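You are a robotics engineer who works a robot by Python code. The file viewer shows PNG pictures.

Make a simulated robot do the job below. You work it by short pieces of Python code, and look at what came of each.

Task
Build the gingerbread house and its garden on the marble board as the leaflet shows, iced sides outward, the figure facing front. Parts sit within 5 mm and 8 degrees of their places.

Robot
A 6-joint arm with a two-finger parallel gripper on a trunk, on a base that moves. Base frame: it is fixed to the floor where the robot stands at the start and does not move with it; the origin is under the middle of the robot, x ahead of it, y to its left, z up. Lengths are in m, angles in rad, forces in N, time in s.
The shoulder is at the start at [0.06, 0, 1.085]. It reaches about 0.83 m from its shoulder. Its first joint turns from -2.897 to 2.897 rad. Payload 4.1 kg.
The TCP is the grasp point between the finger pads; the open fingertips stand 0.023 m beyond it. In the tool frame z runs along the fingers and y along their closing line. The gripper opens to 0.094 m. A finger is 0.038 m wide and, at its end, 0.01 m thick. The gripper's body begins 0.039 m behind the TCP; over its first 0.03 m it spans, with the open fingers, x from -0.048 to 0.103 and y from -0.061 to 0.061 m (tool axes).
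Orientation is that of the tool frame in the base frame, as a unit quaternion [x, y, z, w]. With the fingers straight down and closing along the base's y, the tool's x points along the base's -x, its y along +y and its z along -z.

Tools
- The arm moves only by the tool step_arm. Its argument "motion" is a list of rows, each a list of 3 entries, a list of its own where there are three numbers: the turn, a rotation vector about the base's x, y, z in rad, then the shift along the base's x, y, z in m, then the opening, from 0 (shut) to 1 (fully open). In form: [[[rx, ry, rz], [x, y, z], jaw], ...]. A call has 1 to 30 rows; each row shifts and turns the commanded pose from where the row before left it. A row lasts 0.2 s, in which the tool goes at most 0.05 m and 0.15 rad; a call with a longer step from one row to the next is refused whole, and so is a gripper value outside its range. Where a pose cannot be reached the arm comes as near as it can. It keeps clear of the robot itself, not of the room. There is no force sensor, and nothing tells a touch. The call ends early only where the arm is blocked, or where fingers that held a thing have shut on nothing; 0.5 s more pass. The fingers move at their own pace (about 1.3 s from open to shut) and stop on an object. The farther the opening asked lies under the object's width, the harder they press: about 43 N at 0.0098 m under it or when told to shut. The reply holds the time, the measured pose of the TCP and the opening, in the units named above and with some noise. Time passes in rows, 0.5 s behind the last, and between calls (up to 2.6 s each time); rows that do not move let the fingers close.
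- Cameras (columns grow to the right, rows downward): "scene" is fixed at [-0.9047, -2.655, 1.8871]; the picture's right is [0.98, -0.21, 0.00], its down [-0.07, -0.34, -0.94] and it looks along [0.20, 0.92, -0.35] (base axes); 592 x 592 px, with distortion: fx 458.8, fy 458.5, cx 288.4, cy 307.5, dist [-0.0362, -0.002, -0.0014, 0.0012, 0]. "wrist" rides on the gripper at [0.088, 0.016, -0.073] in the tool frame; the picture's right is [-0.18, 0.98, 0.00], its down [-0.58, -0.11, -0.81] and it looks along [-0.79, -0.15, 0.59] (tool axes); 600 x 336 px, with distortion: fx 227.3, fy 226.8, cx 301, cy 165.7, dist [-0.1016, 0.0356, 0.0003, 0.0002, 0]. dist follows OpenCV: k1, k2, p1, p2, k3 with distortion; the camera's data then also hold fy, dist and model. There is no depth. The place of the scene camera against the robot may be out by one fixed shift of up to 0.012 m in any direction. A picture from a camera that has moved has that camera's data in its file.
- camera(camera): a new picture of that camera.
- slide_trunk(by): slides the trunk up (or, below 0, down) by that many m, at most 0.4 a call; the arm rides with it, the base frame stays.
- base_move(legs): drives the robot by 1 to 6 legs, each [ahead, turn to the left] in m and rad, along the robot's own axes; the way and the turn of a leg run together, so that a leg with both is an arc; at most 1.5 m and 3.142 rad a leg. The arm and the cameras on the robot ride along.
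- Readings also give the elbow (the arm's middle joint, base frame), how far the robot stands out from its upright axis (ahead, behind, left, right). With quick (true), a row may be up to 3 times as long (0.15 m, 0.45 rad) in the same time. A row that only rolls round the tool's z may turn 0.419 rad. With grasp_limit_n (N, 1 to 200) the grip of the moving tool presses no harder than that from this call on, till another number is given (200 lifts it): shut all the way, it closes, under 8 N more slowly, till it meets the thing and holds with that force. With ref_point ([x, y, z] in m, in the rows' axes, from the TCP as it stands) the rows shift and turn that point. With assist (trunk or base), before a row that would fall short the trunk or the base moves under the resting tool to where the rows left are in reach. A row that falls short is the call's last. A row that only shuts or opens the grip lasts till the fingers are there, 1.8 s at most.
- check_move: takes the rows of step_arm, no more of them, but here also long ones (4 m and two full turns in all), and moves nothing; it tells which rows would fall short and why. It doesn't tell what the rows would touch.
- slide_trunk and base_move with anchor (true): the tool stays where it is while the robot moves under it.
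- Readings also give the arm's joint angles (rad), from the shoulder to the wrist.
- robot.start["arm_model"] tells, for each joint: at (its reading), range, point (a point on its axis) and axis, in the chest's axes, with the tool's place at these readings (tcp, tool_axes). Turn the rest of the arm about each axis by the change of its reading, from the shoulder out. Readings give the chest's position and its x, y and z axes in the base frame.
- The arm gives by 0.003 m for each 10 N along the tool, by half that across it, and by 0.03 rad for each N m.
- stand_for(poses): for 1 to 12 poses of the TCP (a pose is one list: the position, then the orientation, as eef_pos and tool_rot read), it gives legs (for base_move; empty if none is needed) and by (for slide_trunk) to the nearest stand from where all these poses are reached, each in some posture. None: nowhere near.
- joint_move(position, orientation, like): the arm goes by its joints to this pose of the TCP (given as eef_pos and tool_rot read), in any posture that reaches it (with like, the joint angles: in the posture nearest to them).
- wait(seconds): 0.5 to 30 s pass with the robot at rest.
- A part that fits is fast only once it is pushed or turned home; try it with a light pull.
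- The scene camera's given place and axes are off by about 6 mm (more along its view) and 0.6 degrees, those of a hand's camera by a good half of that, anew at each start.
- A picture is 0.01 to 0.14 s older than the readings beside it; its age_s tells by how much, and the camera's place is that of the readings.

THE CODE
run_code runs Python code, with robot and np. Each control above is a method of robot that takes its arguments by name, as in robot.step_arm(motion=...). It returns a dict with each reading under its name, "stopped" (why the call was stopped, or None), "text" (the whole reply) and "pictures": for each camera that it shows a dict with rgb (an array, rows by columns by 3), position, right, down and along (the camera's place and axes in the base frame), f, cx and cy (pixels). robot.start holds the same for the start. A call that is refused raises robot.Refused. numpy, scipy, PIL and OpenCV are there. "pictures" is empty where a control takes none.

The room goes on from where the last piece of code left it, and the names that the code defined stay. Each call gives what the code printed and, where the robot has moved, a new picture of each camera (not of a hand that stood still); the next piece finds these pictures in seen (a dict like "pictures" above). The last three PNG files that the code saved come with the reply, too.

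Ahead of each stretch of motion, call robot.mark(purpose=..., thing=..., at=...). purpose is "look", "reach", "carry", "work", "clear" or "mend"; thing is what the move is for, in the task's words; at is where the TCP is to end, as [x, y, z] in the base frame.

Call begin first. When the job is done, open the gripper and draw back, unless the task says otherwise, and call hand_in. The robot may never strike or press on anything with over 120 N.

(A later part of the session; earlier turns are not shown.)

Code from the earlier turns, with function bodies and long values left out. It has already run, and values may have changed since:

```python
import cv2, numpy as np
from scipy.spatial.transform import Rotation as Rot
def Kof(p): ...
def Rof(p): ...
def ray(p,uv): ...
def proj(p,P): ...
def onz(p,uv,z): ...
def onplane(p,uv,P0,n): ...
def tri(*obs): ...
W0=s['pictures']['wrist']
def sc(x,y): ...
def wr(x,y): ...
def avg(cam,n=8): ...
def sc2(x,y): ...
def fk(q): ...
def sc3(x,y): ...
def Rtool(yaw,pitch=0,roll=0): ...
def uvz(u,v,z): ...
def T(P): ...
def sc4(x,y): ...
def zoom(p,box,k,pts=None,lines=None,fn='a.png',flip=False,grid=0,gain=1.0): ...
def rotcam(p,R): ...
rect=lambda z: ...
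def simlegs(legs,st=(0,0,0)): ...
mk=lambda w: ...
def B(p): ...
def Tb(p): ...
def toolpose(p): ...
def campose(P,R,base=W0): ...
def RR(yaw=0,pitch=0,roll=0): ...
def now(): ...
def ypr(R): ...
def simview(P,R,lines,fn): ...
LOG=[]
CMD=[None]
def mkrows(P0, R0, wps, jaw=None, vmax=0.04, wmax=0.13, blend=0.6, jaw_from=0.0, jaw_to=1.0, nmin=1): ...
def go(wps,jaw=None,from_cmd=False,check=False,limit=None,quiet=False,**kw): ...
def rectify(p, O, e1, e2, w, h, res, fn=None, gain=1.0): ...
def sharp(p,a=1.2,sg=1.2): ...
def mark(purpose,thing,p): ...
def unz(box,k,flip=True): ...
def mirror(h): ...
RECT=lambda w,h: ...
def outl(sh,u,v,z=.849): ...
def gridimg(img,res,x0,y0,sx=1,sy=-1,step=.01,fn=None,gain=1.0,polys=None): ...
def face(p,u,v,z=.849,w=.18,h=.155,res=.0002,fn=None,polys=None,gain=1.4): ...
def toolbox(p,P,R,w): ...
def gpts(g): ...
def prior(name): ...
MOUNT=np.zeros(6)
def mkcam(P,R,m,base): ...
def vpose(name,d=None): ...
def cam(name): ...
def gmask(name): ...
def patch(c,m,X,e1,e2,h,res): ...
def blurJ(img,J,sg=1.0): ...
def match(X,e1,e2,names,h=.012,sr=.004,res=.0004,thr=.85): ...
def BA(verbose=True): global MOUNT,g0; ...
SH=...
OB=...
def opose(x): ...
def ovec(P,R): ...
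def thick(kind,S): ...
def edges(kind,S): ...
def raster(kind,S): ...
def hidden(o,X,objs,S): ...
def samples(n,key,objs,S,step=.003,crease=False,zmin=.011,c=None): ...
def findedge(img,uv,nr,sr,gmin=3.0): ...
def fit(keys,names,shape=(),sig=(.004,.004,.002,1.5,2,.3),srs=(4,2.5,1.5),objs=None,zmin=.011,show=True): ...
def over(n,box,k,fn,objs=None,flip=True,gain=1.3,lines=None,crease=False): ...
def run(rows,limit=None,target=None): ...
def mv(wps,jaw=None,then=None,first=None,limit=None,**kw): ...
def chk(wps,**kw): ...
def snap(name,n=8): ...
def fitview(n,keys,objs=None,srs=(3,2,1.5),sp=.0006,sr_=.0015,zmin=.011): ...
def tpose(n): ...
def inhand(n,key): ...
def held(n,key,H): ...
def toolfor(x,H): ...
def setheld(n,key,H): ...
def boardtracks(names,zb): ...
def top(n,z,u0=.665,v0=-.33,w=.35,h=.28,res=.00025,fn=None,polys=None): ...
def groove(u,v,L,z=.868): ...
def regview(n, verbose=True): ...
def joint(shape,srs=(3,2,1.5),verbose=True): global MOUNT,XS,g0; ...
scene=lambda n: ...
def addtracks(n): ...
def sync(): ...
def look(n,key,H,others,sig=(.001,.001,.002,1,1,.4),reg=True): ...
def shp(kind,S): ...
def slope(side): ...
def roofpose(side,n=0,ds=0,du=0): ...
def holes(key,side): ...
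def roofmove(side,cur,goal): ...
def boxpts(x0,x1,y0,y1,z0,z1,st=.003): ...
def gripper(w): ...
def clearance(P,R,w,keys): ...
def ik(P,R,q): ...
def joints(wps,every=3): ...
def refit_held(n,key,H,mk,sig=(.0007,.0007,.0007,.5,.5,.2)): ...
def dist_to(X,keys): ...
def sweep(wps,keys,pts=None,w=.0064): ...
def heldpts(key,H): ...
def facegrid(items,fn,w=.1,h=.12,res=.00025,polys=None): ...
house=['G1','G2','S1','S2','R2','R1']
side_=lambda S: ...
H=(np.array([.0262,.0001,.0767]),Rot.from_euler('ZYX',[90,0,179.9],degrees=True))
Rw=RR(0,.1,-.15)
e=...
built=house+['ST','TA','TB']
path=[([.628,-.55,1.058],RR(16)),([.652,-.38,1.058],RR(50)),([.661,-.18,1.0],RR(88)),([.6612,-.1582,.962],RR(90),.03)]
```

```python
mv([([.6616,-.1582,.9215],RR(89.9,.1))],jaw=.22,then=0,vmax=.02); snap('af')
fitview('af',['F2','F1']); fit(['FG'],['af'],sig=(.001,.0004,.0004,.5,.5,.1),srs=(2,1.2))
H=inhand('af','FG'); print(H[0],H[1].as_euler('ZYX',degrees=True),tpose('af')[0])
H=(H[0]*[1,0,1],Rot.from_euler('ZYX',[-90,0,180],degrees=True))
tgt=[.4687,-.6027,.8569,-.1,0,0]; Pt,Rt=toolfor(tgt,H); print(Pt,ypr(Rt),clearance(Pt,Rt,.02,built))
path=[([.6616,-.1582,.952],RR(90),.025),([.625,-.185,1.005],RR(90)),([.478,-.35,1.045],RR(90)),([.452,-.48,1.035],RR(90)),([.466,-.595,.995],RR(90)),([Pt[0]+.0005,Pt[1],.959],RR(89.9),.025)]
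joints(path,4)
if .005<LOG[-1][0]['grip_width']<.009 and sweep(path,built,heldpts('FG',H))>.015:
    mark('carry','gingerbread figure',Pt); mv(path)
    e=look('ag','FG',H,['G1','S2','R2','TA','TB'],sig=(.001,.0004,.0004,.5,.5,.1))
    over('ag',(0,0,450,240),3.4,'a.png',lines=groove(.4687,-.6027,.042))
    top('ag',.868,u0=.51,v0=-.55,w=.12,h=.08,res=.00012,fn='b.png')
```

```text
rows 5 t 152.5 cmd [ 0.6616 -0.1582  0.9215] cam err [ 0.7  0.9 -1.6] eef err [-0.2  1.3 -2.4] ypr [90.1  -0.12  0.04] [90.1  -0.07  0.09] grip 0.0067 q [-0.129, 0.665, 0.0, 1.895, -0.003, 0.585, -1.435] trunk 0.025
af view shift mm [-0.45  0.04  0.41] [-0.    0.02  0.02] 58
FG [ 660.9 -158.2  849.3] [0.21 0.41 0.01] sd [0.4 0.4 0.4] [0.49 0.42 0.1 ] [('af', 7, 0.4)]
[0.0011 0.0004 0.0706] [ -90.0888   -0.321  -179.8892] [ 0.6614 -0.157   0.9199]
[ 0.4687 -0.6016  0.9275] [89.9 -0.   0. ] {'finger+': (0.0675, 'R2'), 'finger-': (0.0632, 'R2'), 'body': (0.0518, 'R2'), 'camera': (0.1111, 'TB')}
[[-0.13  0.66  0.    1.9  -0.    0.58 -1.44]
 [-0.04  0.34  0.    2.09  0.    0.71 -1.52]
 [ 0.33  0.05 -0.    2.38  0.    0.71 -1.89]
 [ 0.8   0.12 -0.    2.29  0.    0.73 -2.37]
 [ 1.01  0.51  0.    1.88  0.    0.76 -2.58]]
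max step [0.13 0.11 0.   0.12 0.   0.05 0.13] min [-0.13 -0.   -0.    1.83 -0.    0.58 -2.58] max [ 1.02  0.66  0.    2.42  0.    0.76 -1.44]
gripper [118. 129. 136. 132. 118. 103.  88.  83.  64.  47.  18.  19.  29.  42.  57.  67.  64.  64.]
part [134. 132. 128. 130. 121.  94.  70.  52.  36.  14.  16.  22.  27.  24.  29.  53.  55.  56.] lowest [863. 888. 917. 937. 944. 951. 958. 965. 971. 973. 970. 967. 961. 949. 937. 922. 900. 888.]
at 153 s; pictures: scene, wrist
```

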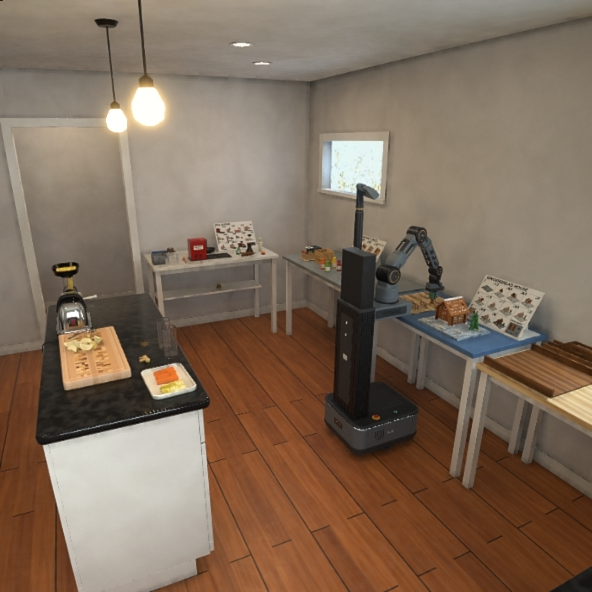

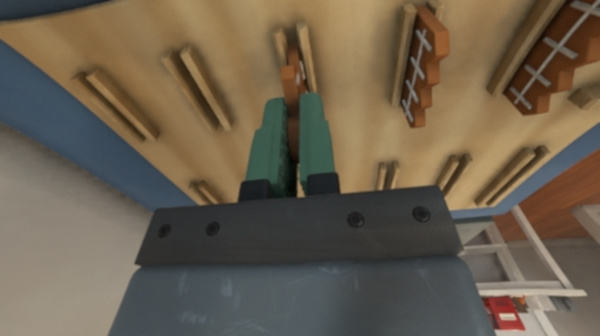

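```python
path=[([.6616,-.1582,.952],RR(90),.025),([.625,-.18,1.005],RR(90)),([.468,-.34,1.058],RR(90)),([.445,-.48,1.048],RR(90)),([.466,-.595,.997],RR(90)),([Pt[0]+.0005,Pt[1],.959],RR(89.9),.025)]
joints(path,6)
if sweep(path,built,heldpts('FG',H))>.02:
    mark('carry','gingerbread figure',Pt); mv(path)
    e=look('ag','FG',H,['G1','S2','R2','TA','TB'],sig=(.001,.0004,.0004,.5,.5,.1))
    over('ag',(0,0,450,240),3.4,'a.png',lines=groove(.4687,-.6027,.042))
    top('ag',.868,u0=.51,v0=-.55,w=.12,h=.08,res=.00012,fn='b.png')
```

```text
[[-0.13  0.66  0.    1.9  -0.    0.58 -1.44]
 [ 0.08  0.17 -0.    2.27  0.    0.7  -1.65]
 [ 0.76  0.03 -0.    2.34  0.    0.77 -2.32]
 [ 1.02  0.58  0.    1.84  0.    0.72 -2.58]]
max step [0.13 0.11 0.   0.11 0.   0.05 0.13] min [-0.13 -0.08 -0.    1.83 -0.    0.58 -2.58] max [ 1.02  0.66  0.    2.45  0.    0.77 -1.44]
gripper [118. 129. 136. 137. 125. 114. 102.  94.  85.  72.  44.  32.  34.  43.  52.  63.  69.  65.  64.]
part [134. 132. 128. 130. 130. 106.  85.  68.  56.  40.  24.  27.  32.  32.  30.  35.  55.  56.  56.] lowest [862. 888. 916. 937. 946. 955. 964. 973. 981. 986. 984. 981. 978. 969. 954. 939. 922. 900. 888.]
rows 19 t 156.7 cmd [ 0.4692 -0.6016  0.959 ] cam err [ 0.9 -0.6 -0.3] eef err [ 0.  -0.1  0. ] ypr [90.16 -0.1  -0.02] [90.1  -0.07  0.09] grip 0.0067 q [1.021, 0.613, 0.0, 1.829, -0.003, 0.7, -2.587] trunk 0.025
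ag 17 matches; tcp [ 468.9 -600.9  958.8] minus cmd [-0.3  0.7 -0.2] ypr [90.15 -0.14  0.09] rms 0.23
ag view shift mm [-0.04 -0.2  -0.86] [-0.02  0.02 -0.01] 160
FG [ 469.3 -603.3  887.4] [ 0.17  0.16 -0.1 ] sd [0.3 0.4 0.4] [0.49 0.39 0.1 ] [('ag', 9, 0.33)]
   tcp [ 469.6 -602.1  958. ] -cmd [ 0.4 -0.5 -1. ] ypr [90.12 -0.1   0.06] slip mm [0.  0.1 0. ] [-0.11 -0.   -0.06]
at 157 s; pictures: scene, wrist, a.png, b.png
```

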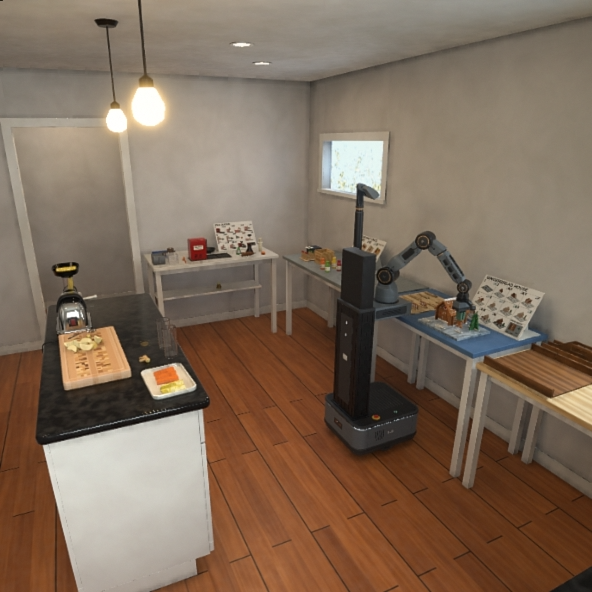

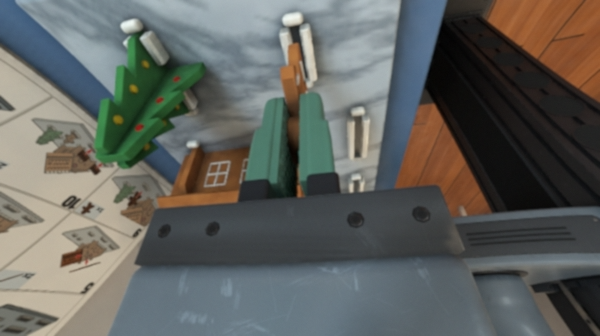

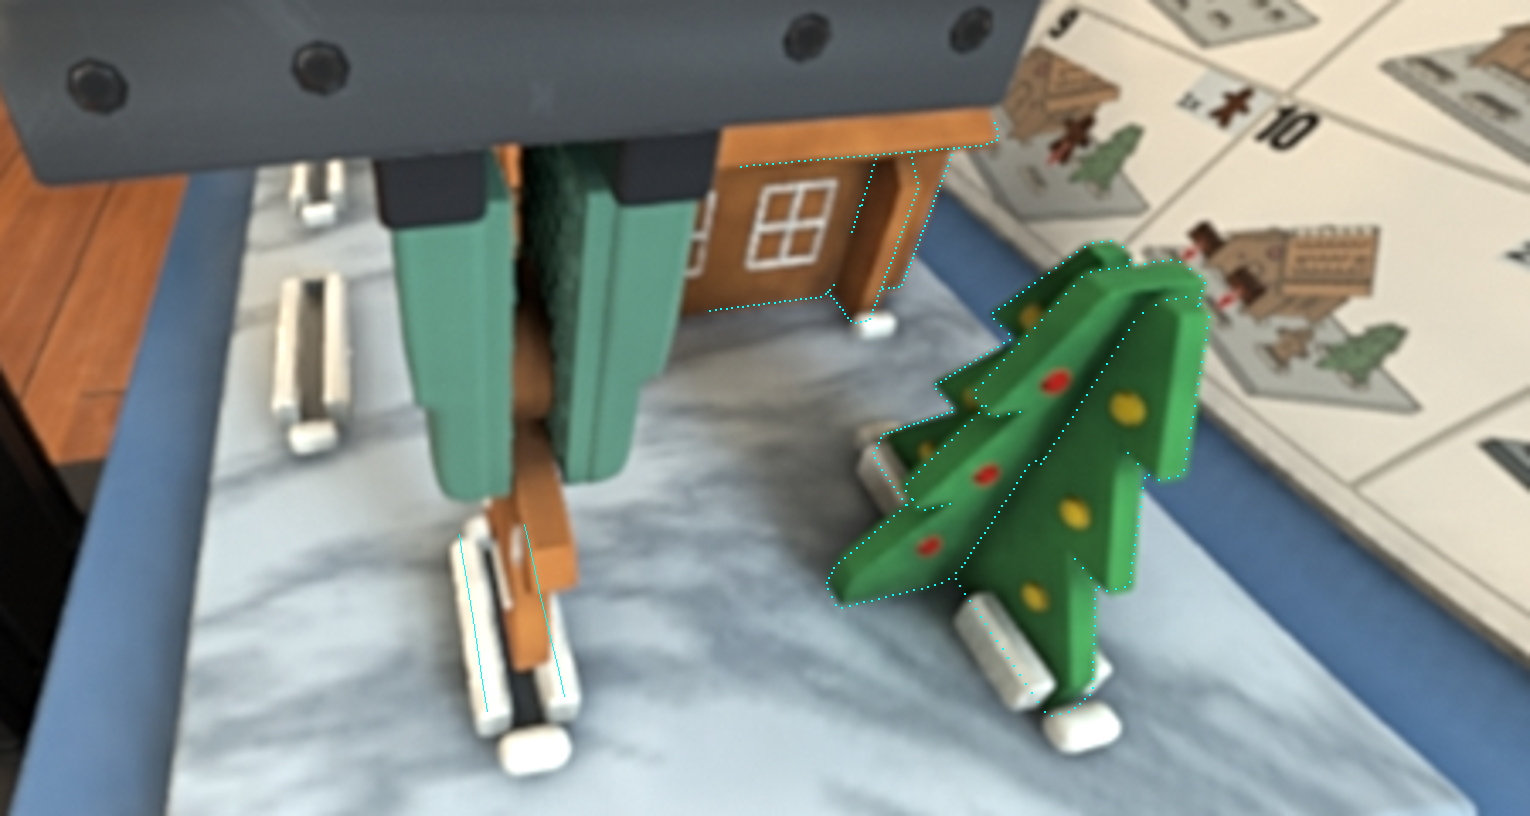

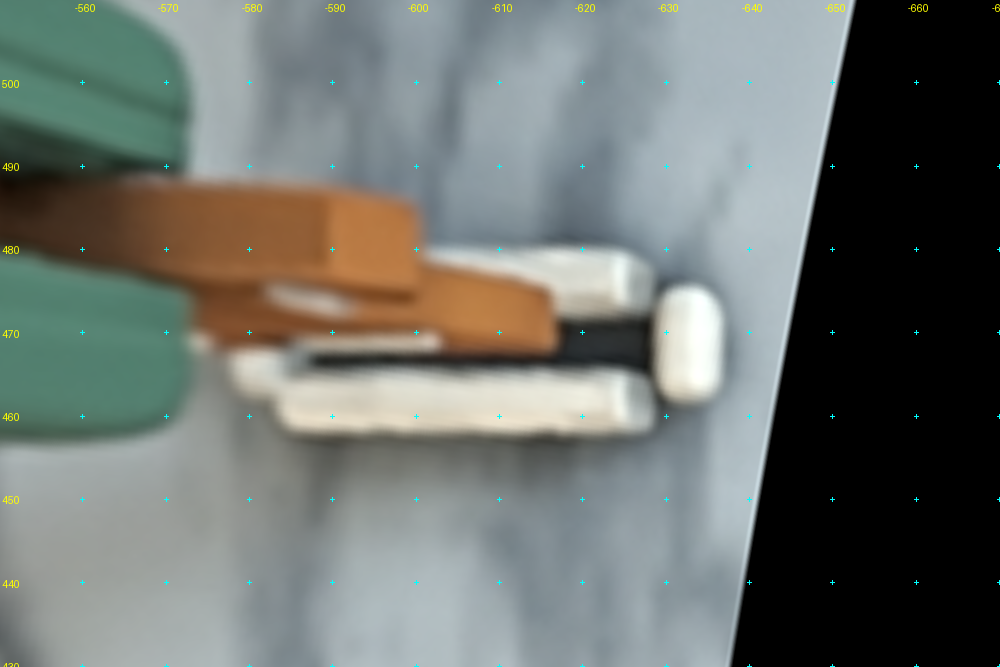

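```python
mv([([.469,-.602,.944],RR(89.8,.1),.011),([.469,-.602,.9262],RR(89.8,.1),.007)])
e=look('ah','FG',H,[],sig=(.001,.001,.002,.5,.5,.3))
over('ah',(0,0,450,240),3.4,'a.png',lines=groove(.4687,-.6027,.042))
q=mkcam(np.zeros(3),Rot.identity(),MOUNT,W0)
for xx in(.02,.024,.028): print(xx,onplane(q,(110,334),[xx,0,0],[1,0,0]),onplane(q,(495,334),[xx,0,0],[1,0,0]))
zoom(avg('scene',12),(435,255,495,335),14,fn='b.png',gain=1.3)
```

```text
rows 5 t 158.1 cmd [ 0.469  -0.602   0.9262] cam err [ 0.   0.1 -0.1] eef err [-0.9  0.8  1. ] ypr [89.55 -0.08 -0.01] [89.69 -0.23  0.11] grip 0.0067 q [1.021, 0.682, 0.0, 1.824, -0.003, 0.634, -2.578] trunk 0.025
ah 12 matches; tcp [ 468.9 -600.7  927.5] minus cmd [-0.1  1.3  1.3] ypr [89.58 -0.14 -0.03] rms 0.39
FG [ 468.8 -602.6  855.6] [-0.39  0.16 -0.07] sd [0.4 0.7 1.3] [0.48 0.39 0.29] [('ah', 13, 0.25)]
   tcp [ 468.9 -600.7  927.5] -cmd [-0.1  1.3  1.3] ypr [89.58 -0.14 -0.03] slip mm [0.6 0.2 1.4] [-0.19 -0.07 -0.03]
0.02 [ 0.02   -0.0515 -0.0772] [ 0.02    0.0496 -0.0761]
0.024 [ 0.024  -0.0474 -0.0769] [ 0.024   0.0477 -0.0759]
0.028 [ 0.028  -0.0433 -0.0767] [ 0.028   0.0458 -0.0758]
at 158 s; pictures: scene, wrist, a.png, b.png
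```

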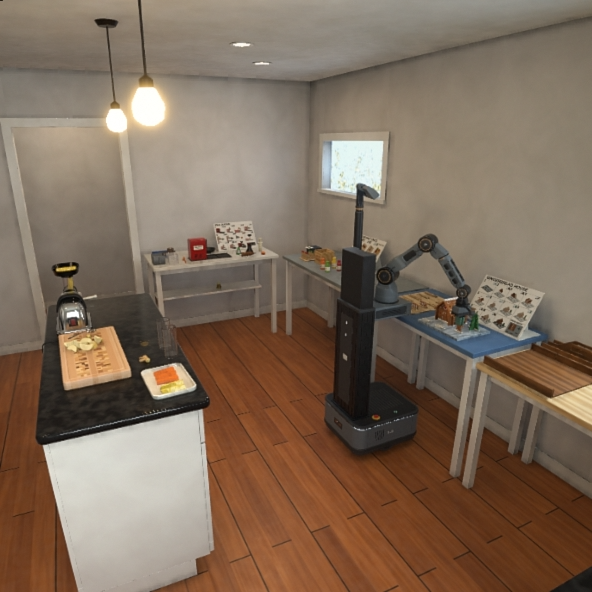

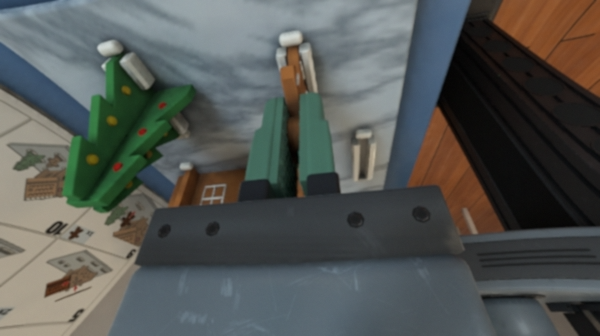

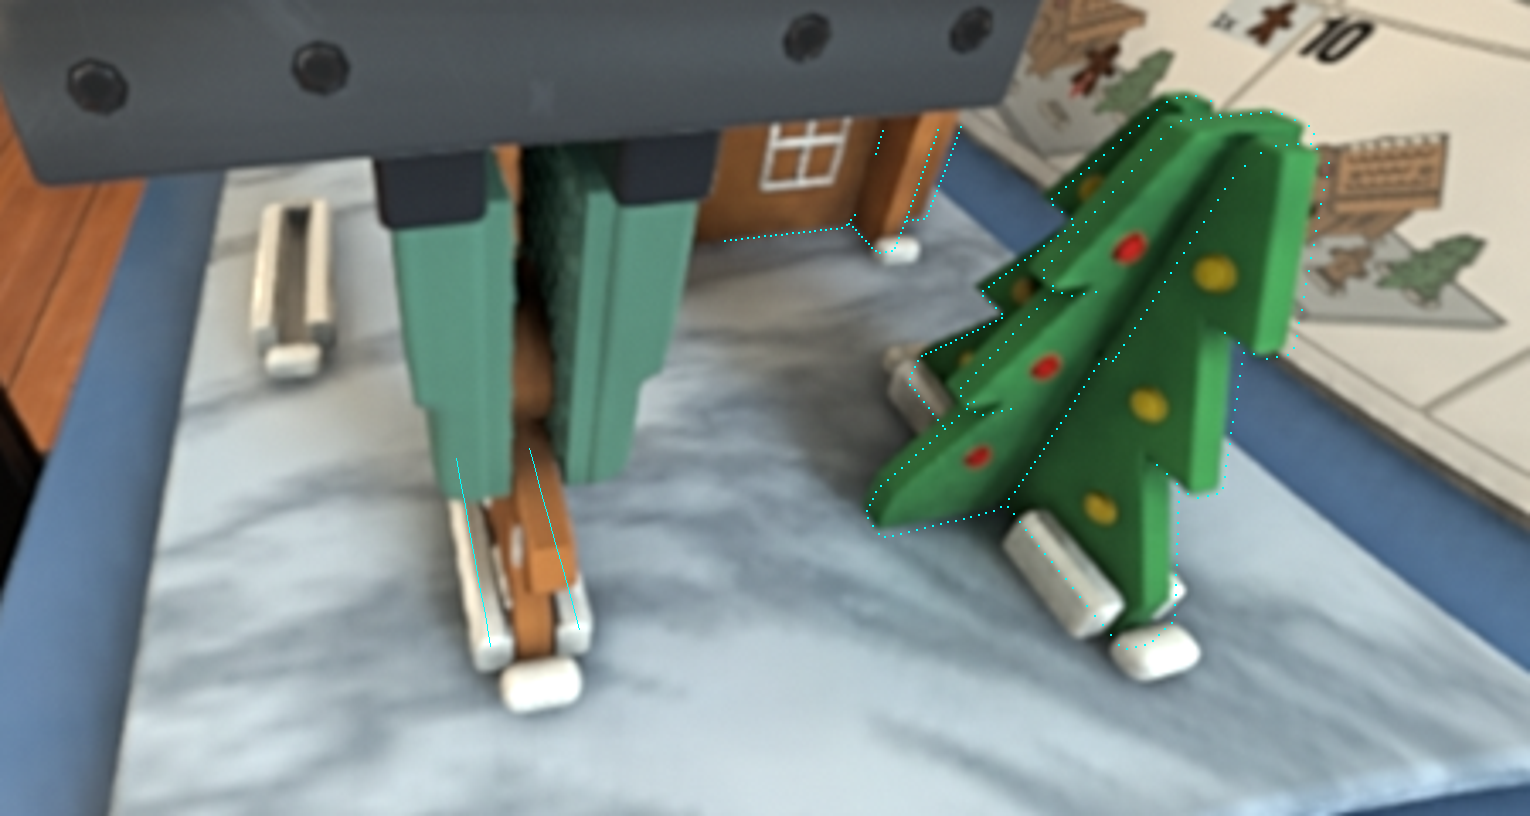

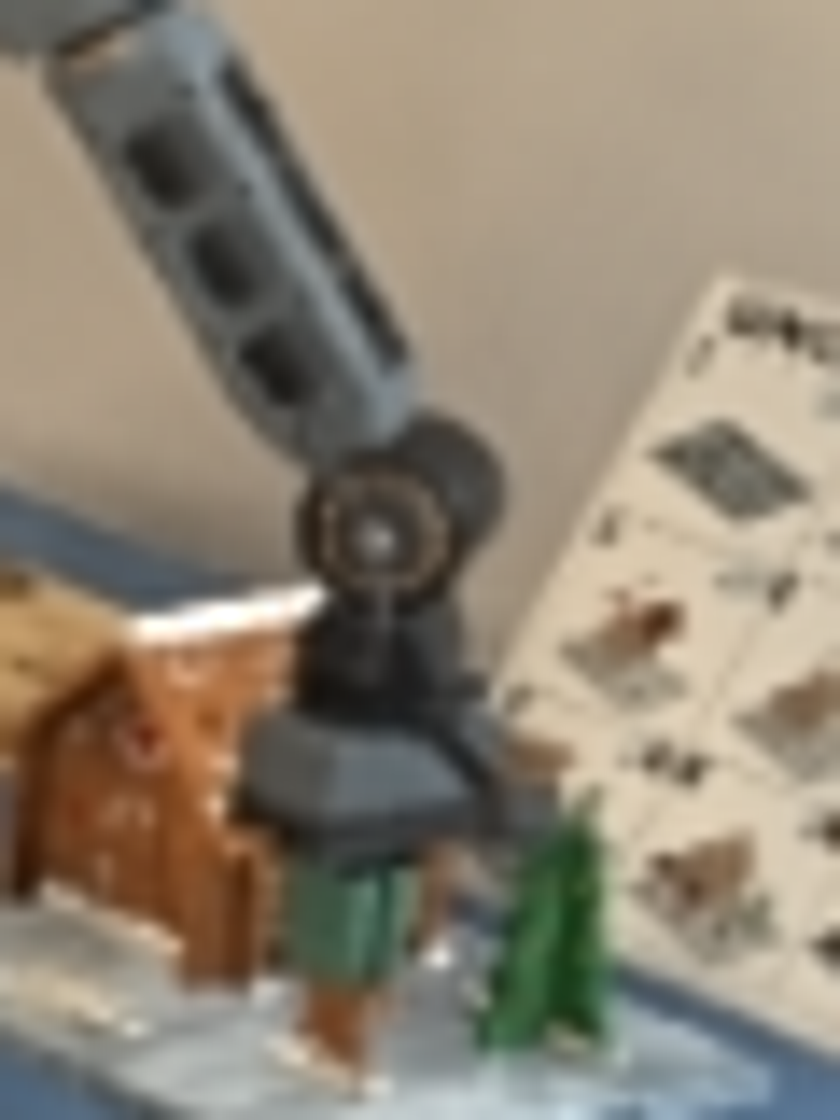

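```python
mark('clear','gingerbread figure',[.466,-.598,.985])
mv([([.469,-.602,.962],RR(89.9),.022),([.465,-.598,.987],RR(90))],first=.22,jaw=.38); snap('ai')
OB['FG'][1]=[.4688,-.6027,.857,0,0,0]; built=built+['FG']
path=[([.445,-.49,1.035],RR(90)),([.468,-.34,1.035],RR(90)),([.58,-.172,.958],RR(90)),([.5875,-.1587,.93],RR(89.9,.1),.03)]
if sweep(path,built+['F1','F2'],w=.036)>.015:
    mark('reach','fence',[.5874,-.1585,.8905]); mv(path); snap('aj')
    fitview('aj',['F2','F1']); print(Tb(vpose('aj')[0]-CMD[0][0])*1e3,ypr(vpose('aj')[1]))
    over('aj',(200,0,600,200),3.8,'b.png')
fitview('ai',['TA','TB','S2','G1','G2']); fit(['FG'],['ai'],sig=(.001,.001,.0005,1,3,.2),srs=(3,1.5)); over('ai',(0,0,450,240),3.4,'a.png')
```

```text
rows 5 t 160.0 cmd [ 0.465 -0.598  0.987] cam err [ 0.2  0.2 -0.6] eef err [-0.5 -0.9 -1.3] ypr [89.93 -0.2  -0.01] [89.94 -0.16  0.02] grip 0.0359 q [1.025, 0.539, 0.0, 1.848, -0.002, 0.75, -2.587] trunk 0.025
gripper [41. 49. 37. 19. 10. 18. 45. 64. 68. 78. 86. 65. 49. 32. 24.]
ai view shift mm [ 0.48 -0.46 -0.16] [-0.04 -0.02 -0.01] 200
FG [ 468.2 -603.4  856.9] [-0.27  0.38  0.07] sd [0.4 0.4 0.5] [0.38 0.4  0.19] [('ai', 43, 0.28)]
at 160 s; pictures: scene, wrist, a.png
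```

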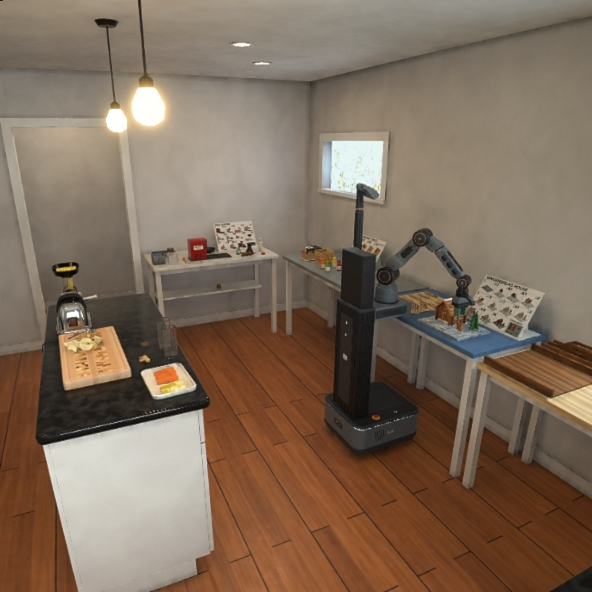

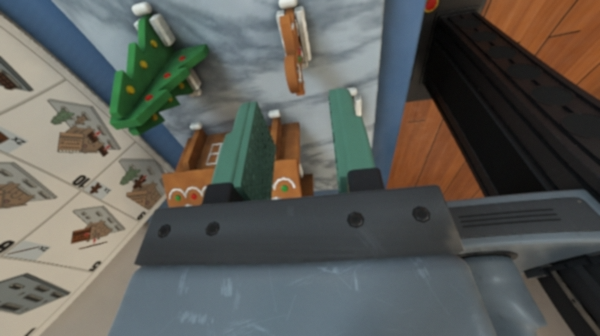

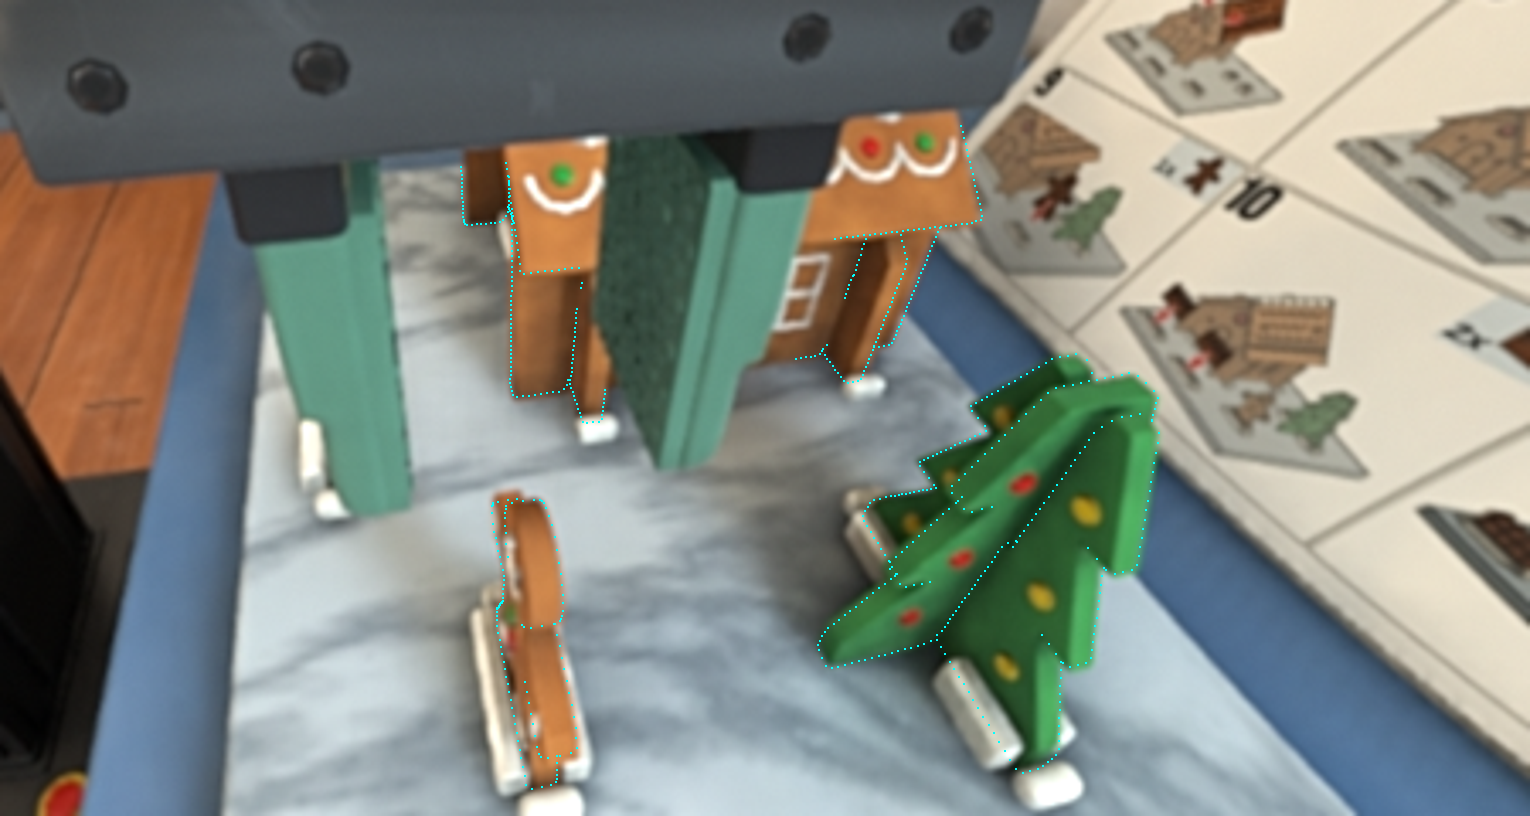

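```python
path=[([.448,-.50,1.056],RR(90)),([.472,-.35,1.056],RR(90)),([.58,-.172,.96],RR(90)),([.5875,-.1587,.93],RR(89.9,.1),.03)]
if sweep(path,built+['F1','F2'],w=.036)>.02:
    mark('reach','fence',[.5874,-.1585,.8905]); mv(path); snap('aj')
    fitview('aj',['F2','F1']); print(Tb(vpose('aj')[0]-CMD[0][0])*1e3,ypr(vpose('aj')[1]))
    over('aj',(200,0,600,200),3.8,'b.png')
```

```text
gripper [44. 58. 53. 34. 26. 29. 56. 72. 80. 83. 93. 71. 52. 33. 24.]
rows 15 t 163.5 cmd [ 0.5875 -0.1587  0.93  ] cam err [-1.1 -0.1 -2.3] eef err [ 0.4  0.9 -1.8] ypr [89.97 -0.23  0.06] [89.94 -0.23  0.11] grip 0.0359 q [-0.154, 0.501, 0.0, 2.185, -0.007, 0.457, -1.403] trunk 0.025
aj view shift mm [ 0.08 -0.96  0.74] [-0.03  0.01  0.03] 80
[-0.1525 -0.5243 -1.2617] [89.9869 -0.2609  0.0908]
at 163 s; pictures: scene, wrist, b.png
```

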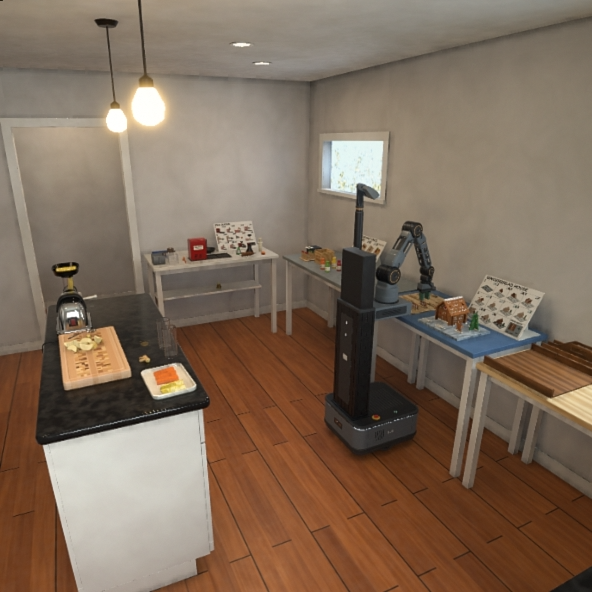

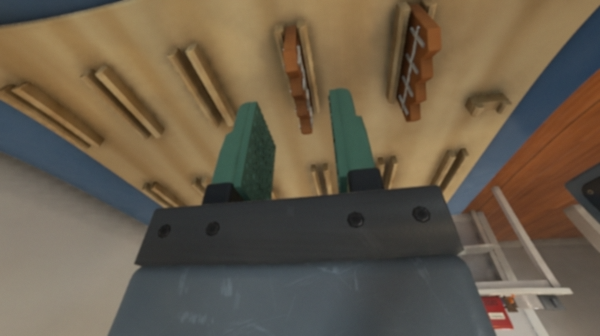

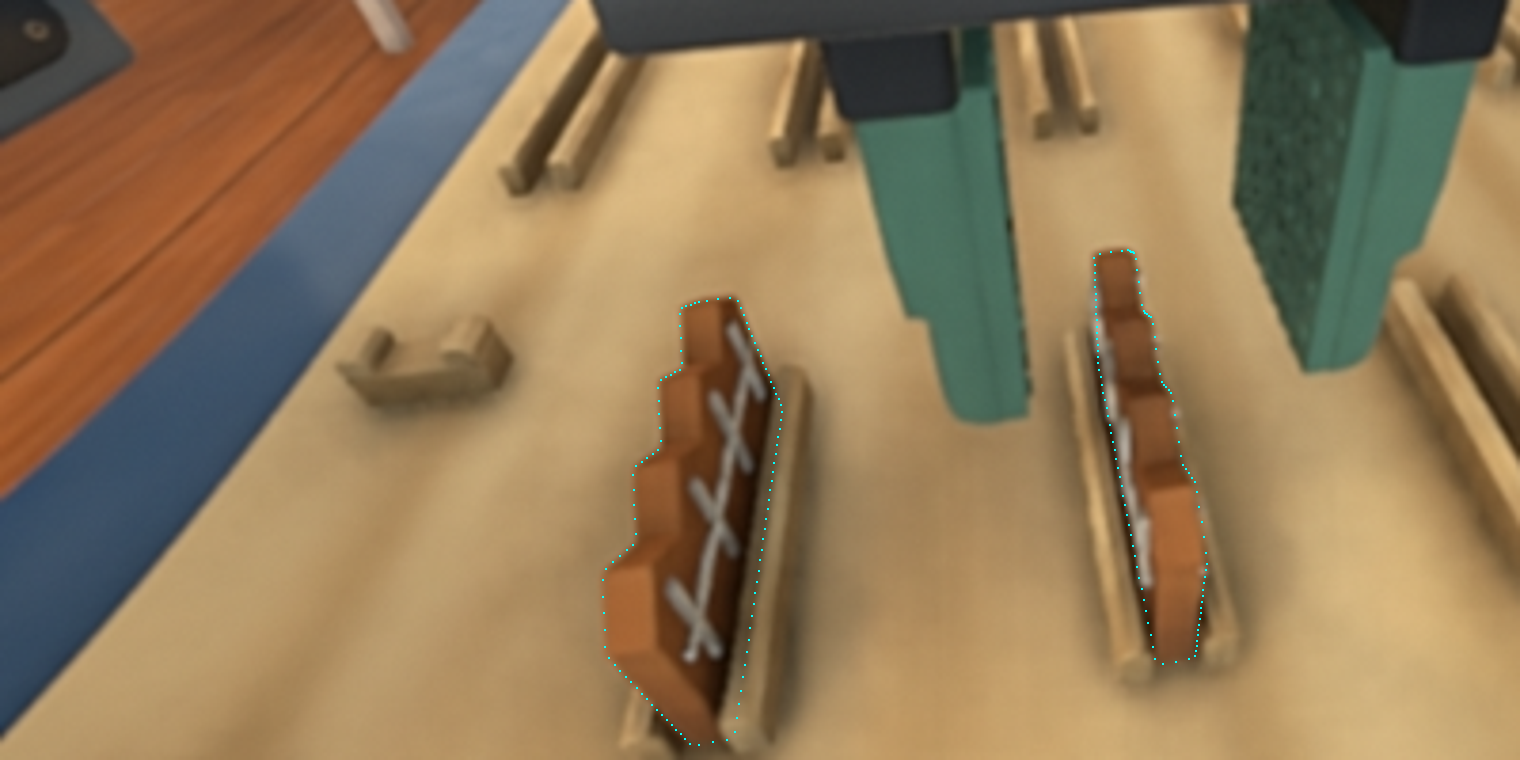

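```python
mv([([.5875,-.1584,.892],RR(89.9,.2))],jaw=.22,then=0,vmax=.02); snap('ak')
fitview('ak',['F1']); fit(['F2'],['ak'],sig=(.001,.0004,.0004,.5,.5,.1),srs=(2,1.2))
H=inhand('ak','F2'); print(H[0],H[1].as_euler('ZYX',degrees=True),tpose('ak')[0])
H=(H[0]*[1,0,1],Rot.from_euler('ZYX',[-90,0,180],degrees=True))
tgt=[.4247,-.5013,.8569,-.1,0,0]; Pt,Rt=toolfor(tgt,H); print(Pt,ypr(Rt),clearance(Pt,Rt,.02,built))
Rf=RR(89.9,.15)
path=[([.5875,-.1584,.925],Rf,.025),([.56,-.18,.968],Rf),([.47,-.33,1.01],Rf),([.415,-.42,1.005],Rf),([.416,-.493,.97],Rf),([Pt[0],Pt[1],.928],Rf,.02)]
joints(path,6)
if .005<LOG[-1][0]['grip_width']<.009 and sweep(path,built+['F1'],heldpts('F2',H))>.008:
    mark('carry','fence',Pt); mv(path)
    e=look('al','F2',H,['G1','S2','R2','FG','S1'],sig=(.001,.0004,.0004,.5,.5,.1))
    over('al',(0,0,450,240),3.4,'a.png',lines=groove(.4247,-.5013,.06)+groove(.4247,-.385,.06))
    top('al',.868,u0=.46,v0=-.44,w=.12,h=.07,res=.00012,fn='b.png')
```

```text
rows 4 t 165.5 cmd [ 0.5875 -0.1584  0.892 ] cam err [ 0.4 -0.5 -1.1] eef err [ 1.3  0.9 -2.7] ypr [89.98 -0.07  0.01] [90.1 -0.   0. ] grip 0.0059 q [-0.154, 0.614, 0.0, 2.164, 0.002, 0.365, -1.412] trunk 0.025
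ak view shift mm [-1.06 -0.11  0.68] [-0.    0.02 -0.  ] 43
F2 [ 587.1 -158.5  849.3] [0.09 0.   0.02] sd [0.4 0.4 0.4] [0.48 0.48 0.1 ] [('ak', 6, 0.15)]
[0.0002 0.0002 0.0414] [ -90.0536    0.0203 -179.9383] [ 0.5874 -0.1582  0.8907]
[ 0.4247 -0.5011  0.8983] [89.9 -0.   0. ] {'finger+': (0.07, 'R2'), 'finger-': (0.0335, 'R2'), 'body': (0.0095, 'R2'), 'camera': (0.033, 'FG')}
[[-0.15  0.61  0.    2.16  0.    0.36 -1.41]
 [ 0.17  0.15  0.    2.46  0.01  0.54 -1.73]
 [ 0.91  0.19 -0.    2.4   0.    0.55 -2.48]]
max step [0.14 0.12 0.   0.08 0.01 0.05 0.14] min [-0.15  0.04 -0.    2.16  0.    0.36 -2.55] max [ 0.98  0.61  0.    2.52  0.01  0.59 -1.41]
gripper [53. 56. 58. 63. 75. 76. 59. 53. 41. 38. 40. 32. 24. 15. 11. 10.]
part [68. 64. 54. 51. 55. 76. 54. 37. 30. 47. 62. 66. 64. 62. 58. 56.] lowest [862. 887. 914. 932. 941. 949. 958. 966. 967. 965. 961. 947. 931. 913. 895. 887.]
rows 16 t 169.1 cmd [ 0.4247 -0.5011  0.928 ] cam err [-0.3  0.  -1. ] eef err [ 0.2 -0.4 -1.9] ypr [89.98 -0.08  0.18] [90.1   0.09  0.07] grip 0.0059 q [0.976, 0.475, 0.0, 2.246, -0.003, 0.422, -2.538] trunk 0.025
al few matches 0
al view shift mm [ 0.37 -0.03 -0.71] [-0.01  0.06 -0.03] 89
F2 [ 425.  -501.6  884.4] [ 0.01  0.16 -0.01] sd [0.4 0.4 0.4] [0.48 0.47 0.1 ] [('al', 6, 0.04)]
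   tcp [ 425.1 -501.4  925.8] -cmd [ 0.4 -0.3 -2.2] ypr [90.01 -0.01  0.19] slip mm [ 0. -0. -0.] [ 0.03  0.   -0.01]
at 169 s; pictures: scene, wrist, a.png, b.png
```

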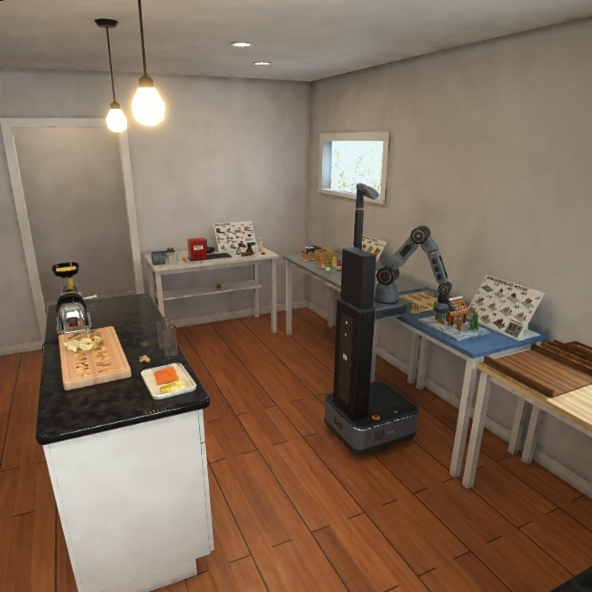

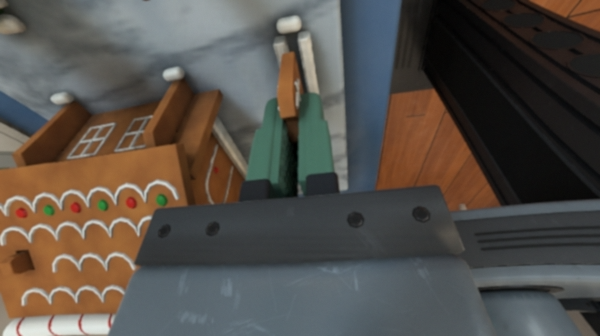

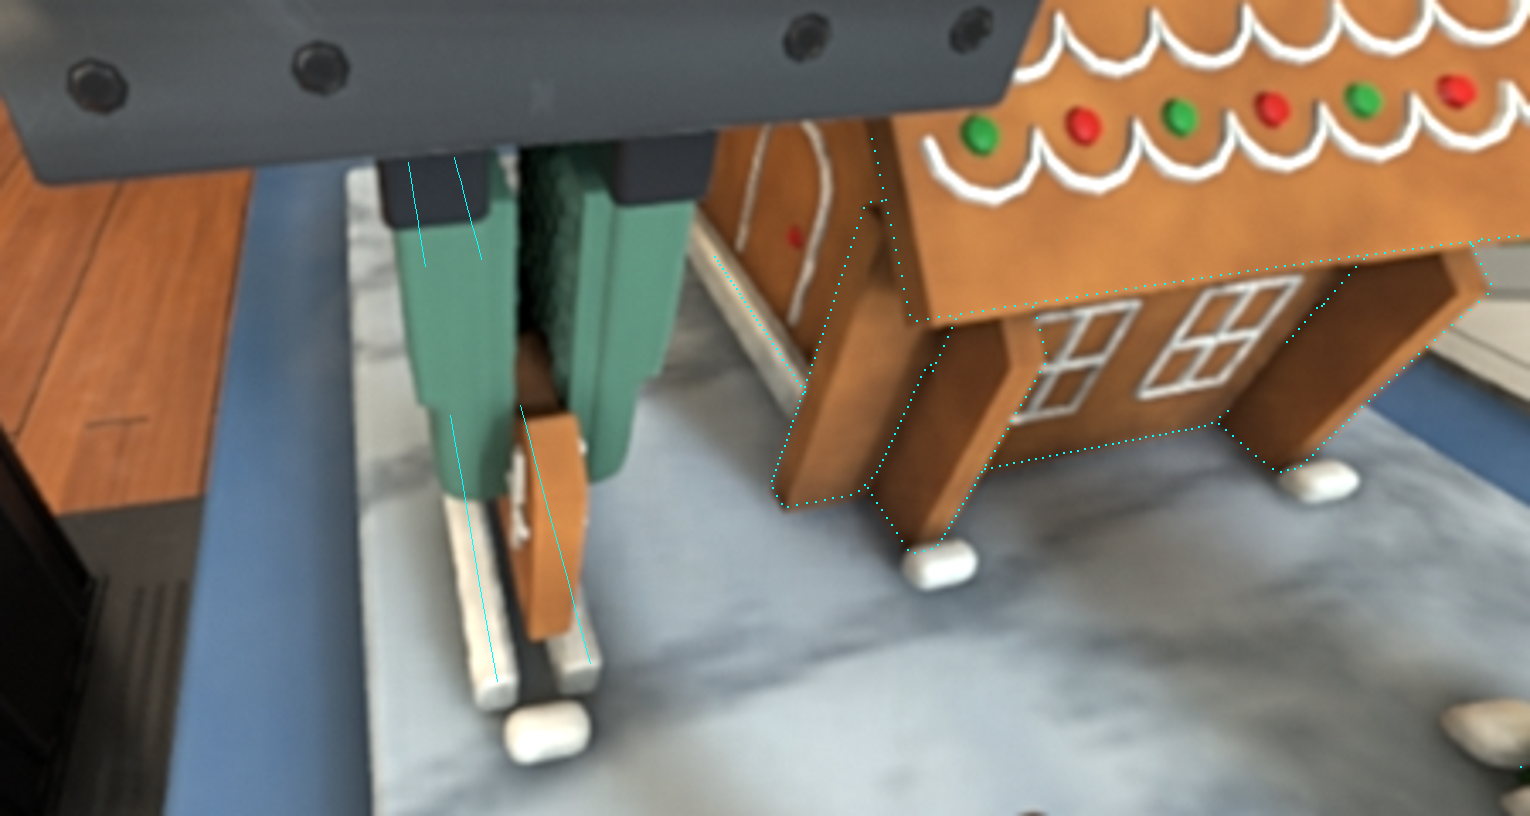

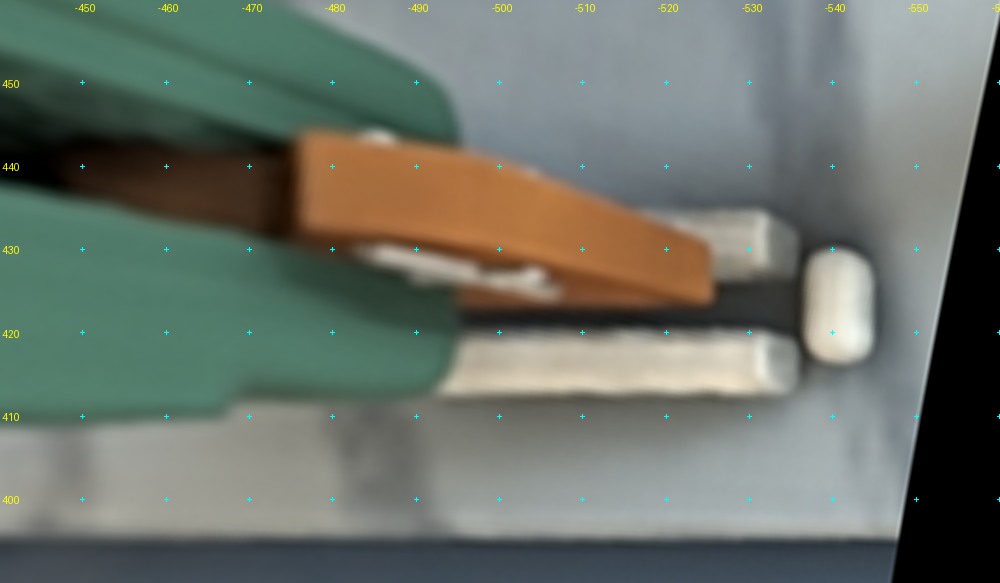

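```python
mv([([.4237,-.501,.915],Rf,.01),([.4237,-.501,.898],Rf,.007)])
e=look('am','F2',H,['G1','S2','R2','S1'],sig=(.001,.001,.002,.5,.5,.3),reg=False)
over('am',(0,0,450,240),3.4,'a.png',lines=groove(.424,-.5013,.06))
```

```text
rows 5 t 170.3 cmd [ 0.4237 -0.501   0.898 ] cam err [-0.3  0.7 -0.7] eef err [-0.4  0.   0.1] ypr [89.93 -0.04 -0.05] [90.1 -0.   0. ] grip 0.0059 q [0.977, 0.562, 0.0, 2.236, -0.003, 0.344, -2.538] trunk 0.025
am view shift mm [ 0.4  -0.52  0.17] [ 0.01  0.   -0.04] 50
F2 [ 423.7 -501.4  856.6] [-0.03  0.01 -0.01] sd [0.5 0.9 2. ] [0.49 0.48 0.3 ] [('am', 5, 0.1)]
   tcp [ 423.8 -501.2  897.9] -cmd [ 0.1 -0.2 -0.1] ypr [89.98 -0.01 -0.02] slip mm [-0.  0. -0.] [-0.04 -0.01  0.  ]
at 170 s; pictures: scene, wrist, a.png
```

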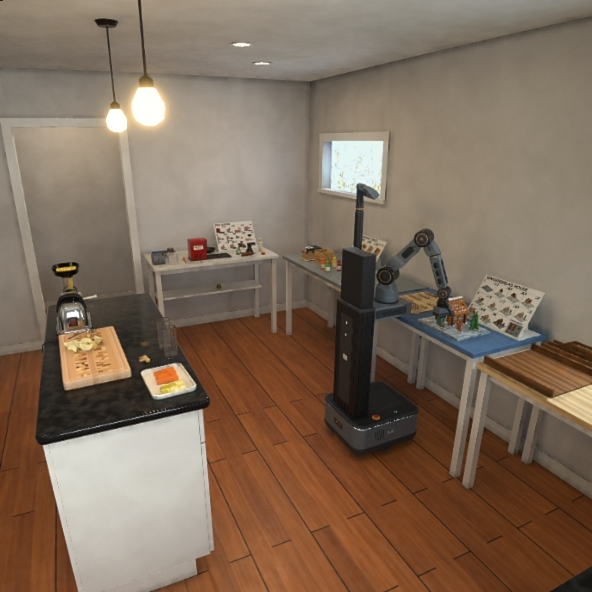

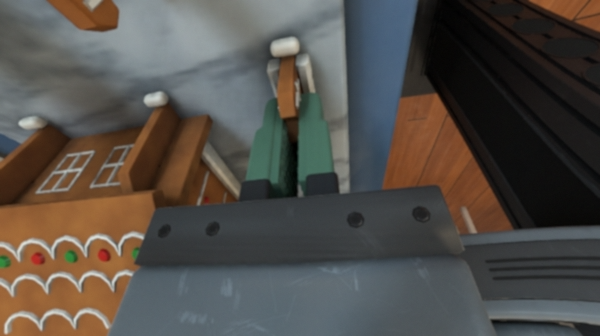

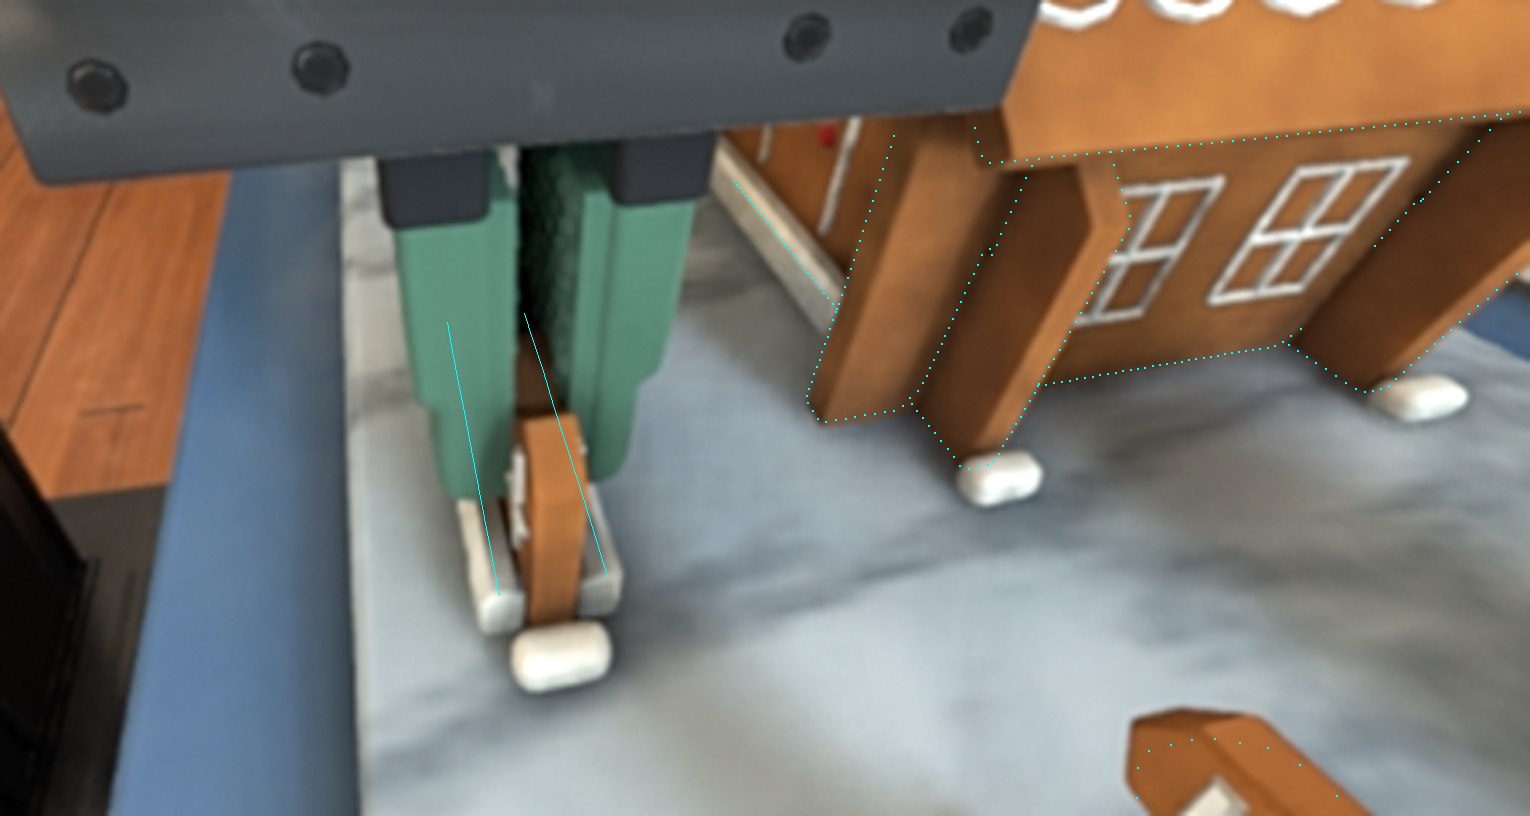

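```python
mark('clear','fence',[.421,-.498,.955])
mv([([.4237,-.501,.93],Rf,.022),([.420,-.497,.955],Rf)],first=.2,jaw=.3); snap('an')
OB['F2'][1]=[.4239,-.5013,.857,0,0,0]; built=built+['F2']
path=[([.414,-.425,1.005],Rf),([.468,-.32,1.01],Rf),([.511,-.172,.958],Rf),([.5135,-.1583,.93],Rf,.03)]
joints(path,6)
if sweep(path,built+['F1'],w=.036)>.012:
    mark('reach','fence',[.5133,-.1583,.8905]); mv(path,jaw=.38); snap('ao')
    fitview('ao',['F1']); print(Tb(vpose('ao')[0]-CMD[0][0])*1e3,ypr(vpose('ao')[1]))
    over('ao',(200,0,600,200),3.8,'b.png')
fitview('an',['S2','G1','G2','R2']); fit(['F2'],['an'],sig=(.001,.001,.0005,1,3,.2),srs=(3,1.5)); over('an',(0,0,450,336),3.2,'a.png')
```

```text
rows 5 t 172.6 cmd [ 0.42  -0.497  0.955] cam err [-0.  -0.2  0.2] eef err [-0.9  1.1 -0.6] ypr [89.96 -0.13 -0.05] [90.1  -0.09 -0.07] grip 0.029 q [0.981, 0.375, 0.0, 2.278, -0.002, 0.487, -2.543] trunk 0.025
[[ 0.98  0.38  0.    2.28 -0.    0.49 -2.54]
 [ 0.42  0.02  0.    2.54  0.    0.58 -1.99]
 [-0.2   0.37 -0.    2.44  0.01  0.33 -1.37]]
max step [0.14 0.12 0.   0.09 0.01 0.06 0.14] min [-0.2   0.02 -0.    2.28 -0.    0.33 -2.54] max [ 0.98  0.38  0.    2.55  0.01  0.59 -1.37]
gripper [18. 30. 33. 26. 38. 56. 63. 78. 65. 50. 34. 24.]
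rows 12 t 175.5 cmd [ 0.5135 -0.1583  0.93  ] cam err [0.5 0.  1. ] eef err [ 0.6 -0.3 -1.1] ypr [89.85  0.32  0.09] [90.1   0.27  0.22] grip 0.035 q [-0.188, 0.37, 0.0, 2.44, 0.014, 0.335, -1.388] trunk 0.025
ao view shift mm [-0.29 -0.26 -0.23] [-0.01  0.    0.01] 38
[ 0.2954 -0.4152 -0.4336] [89.9878  0.2869  0.1547]
an view shift mm [ 0.56 -0.06 -0.64] [ 0.01  0.07 -0.05] 148
F2 [ 424.8 -501.9  857. ] [-0.22 -1.35  0.02] sd [0.5 0.4 0.5] [0.25 0.76 0.2 ] [('an', 38, 0.22)]
at 175 s; pictures: scene, wrist, b.png, a.png
```

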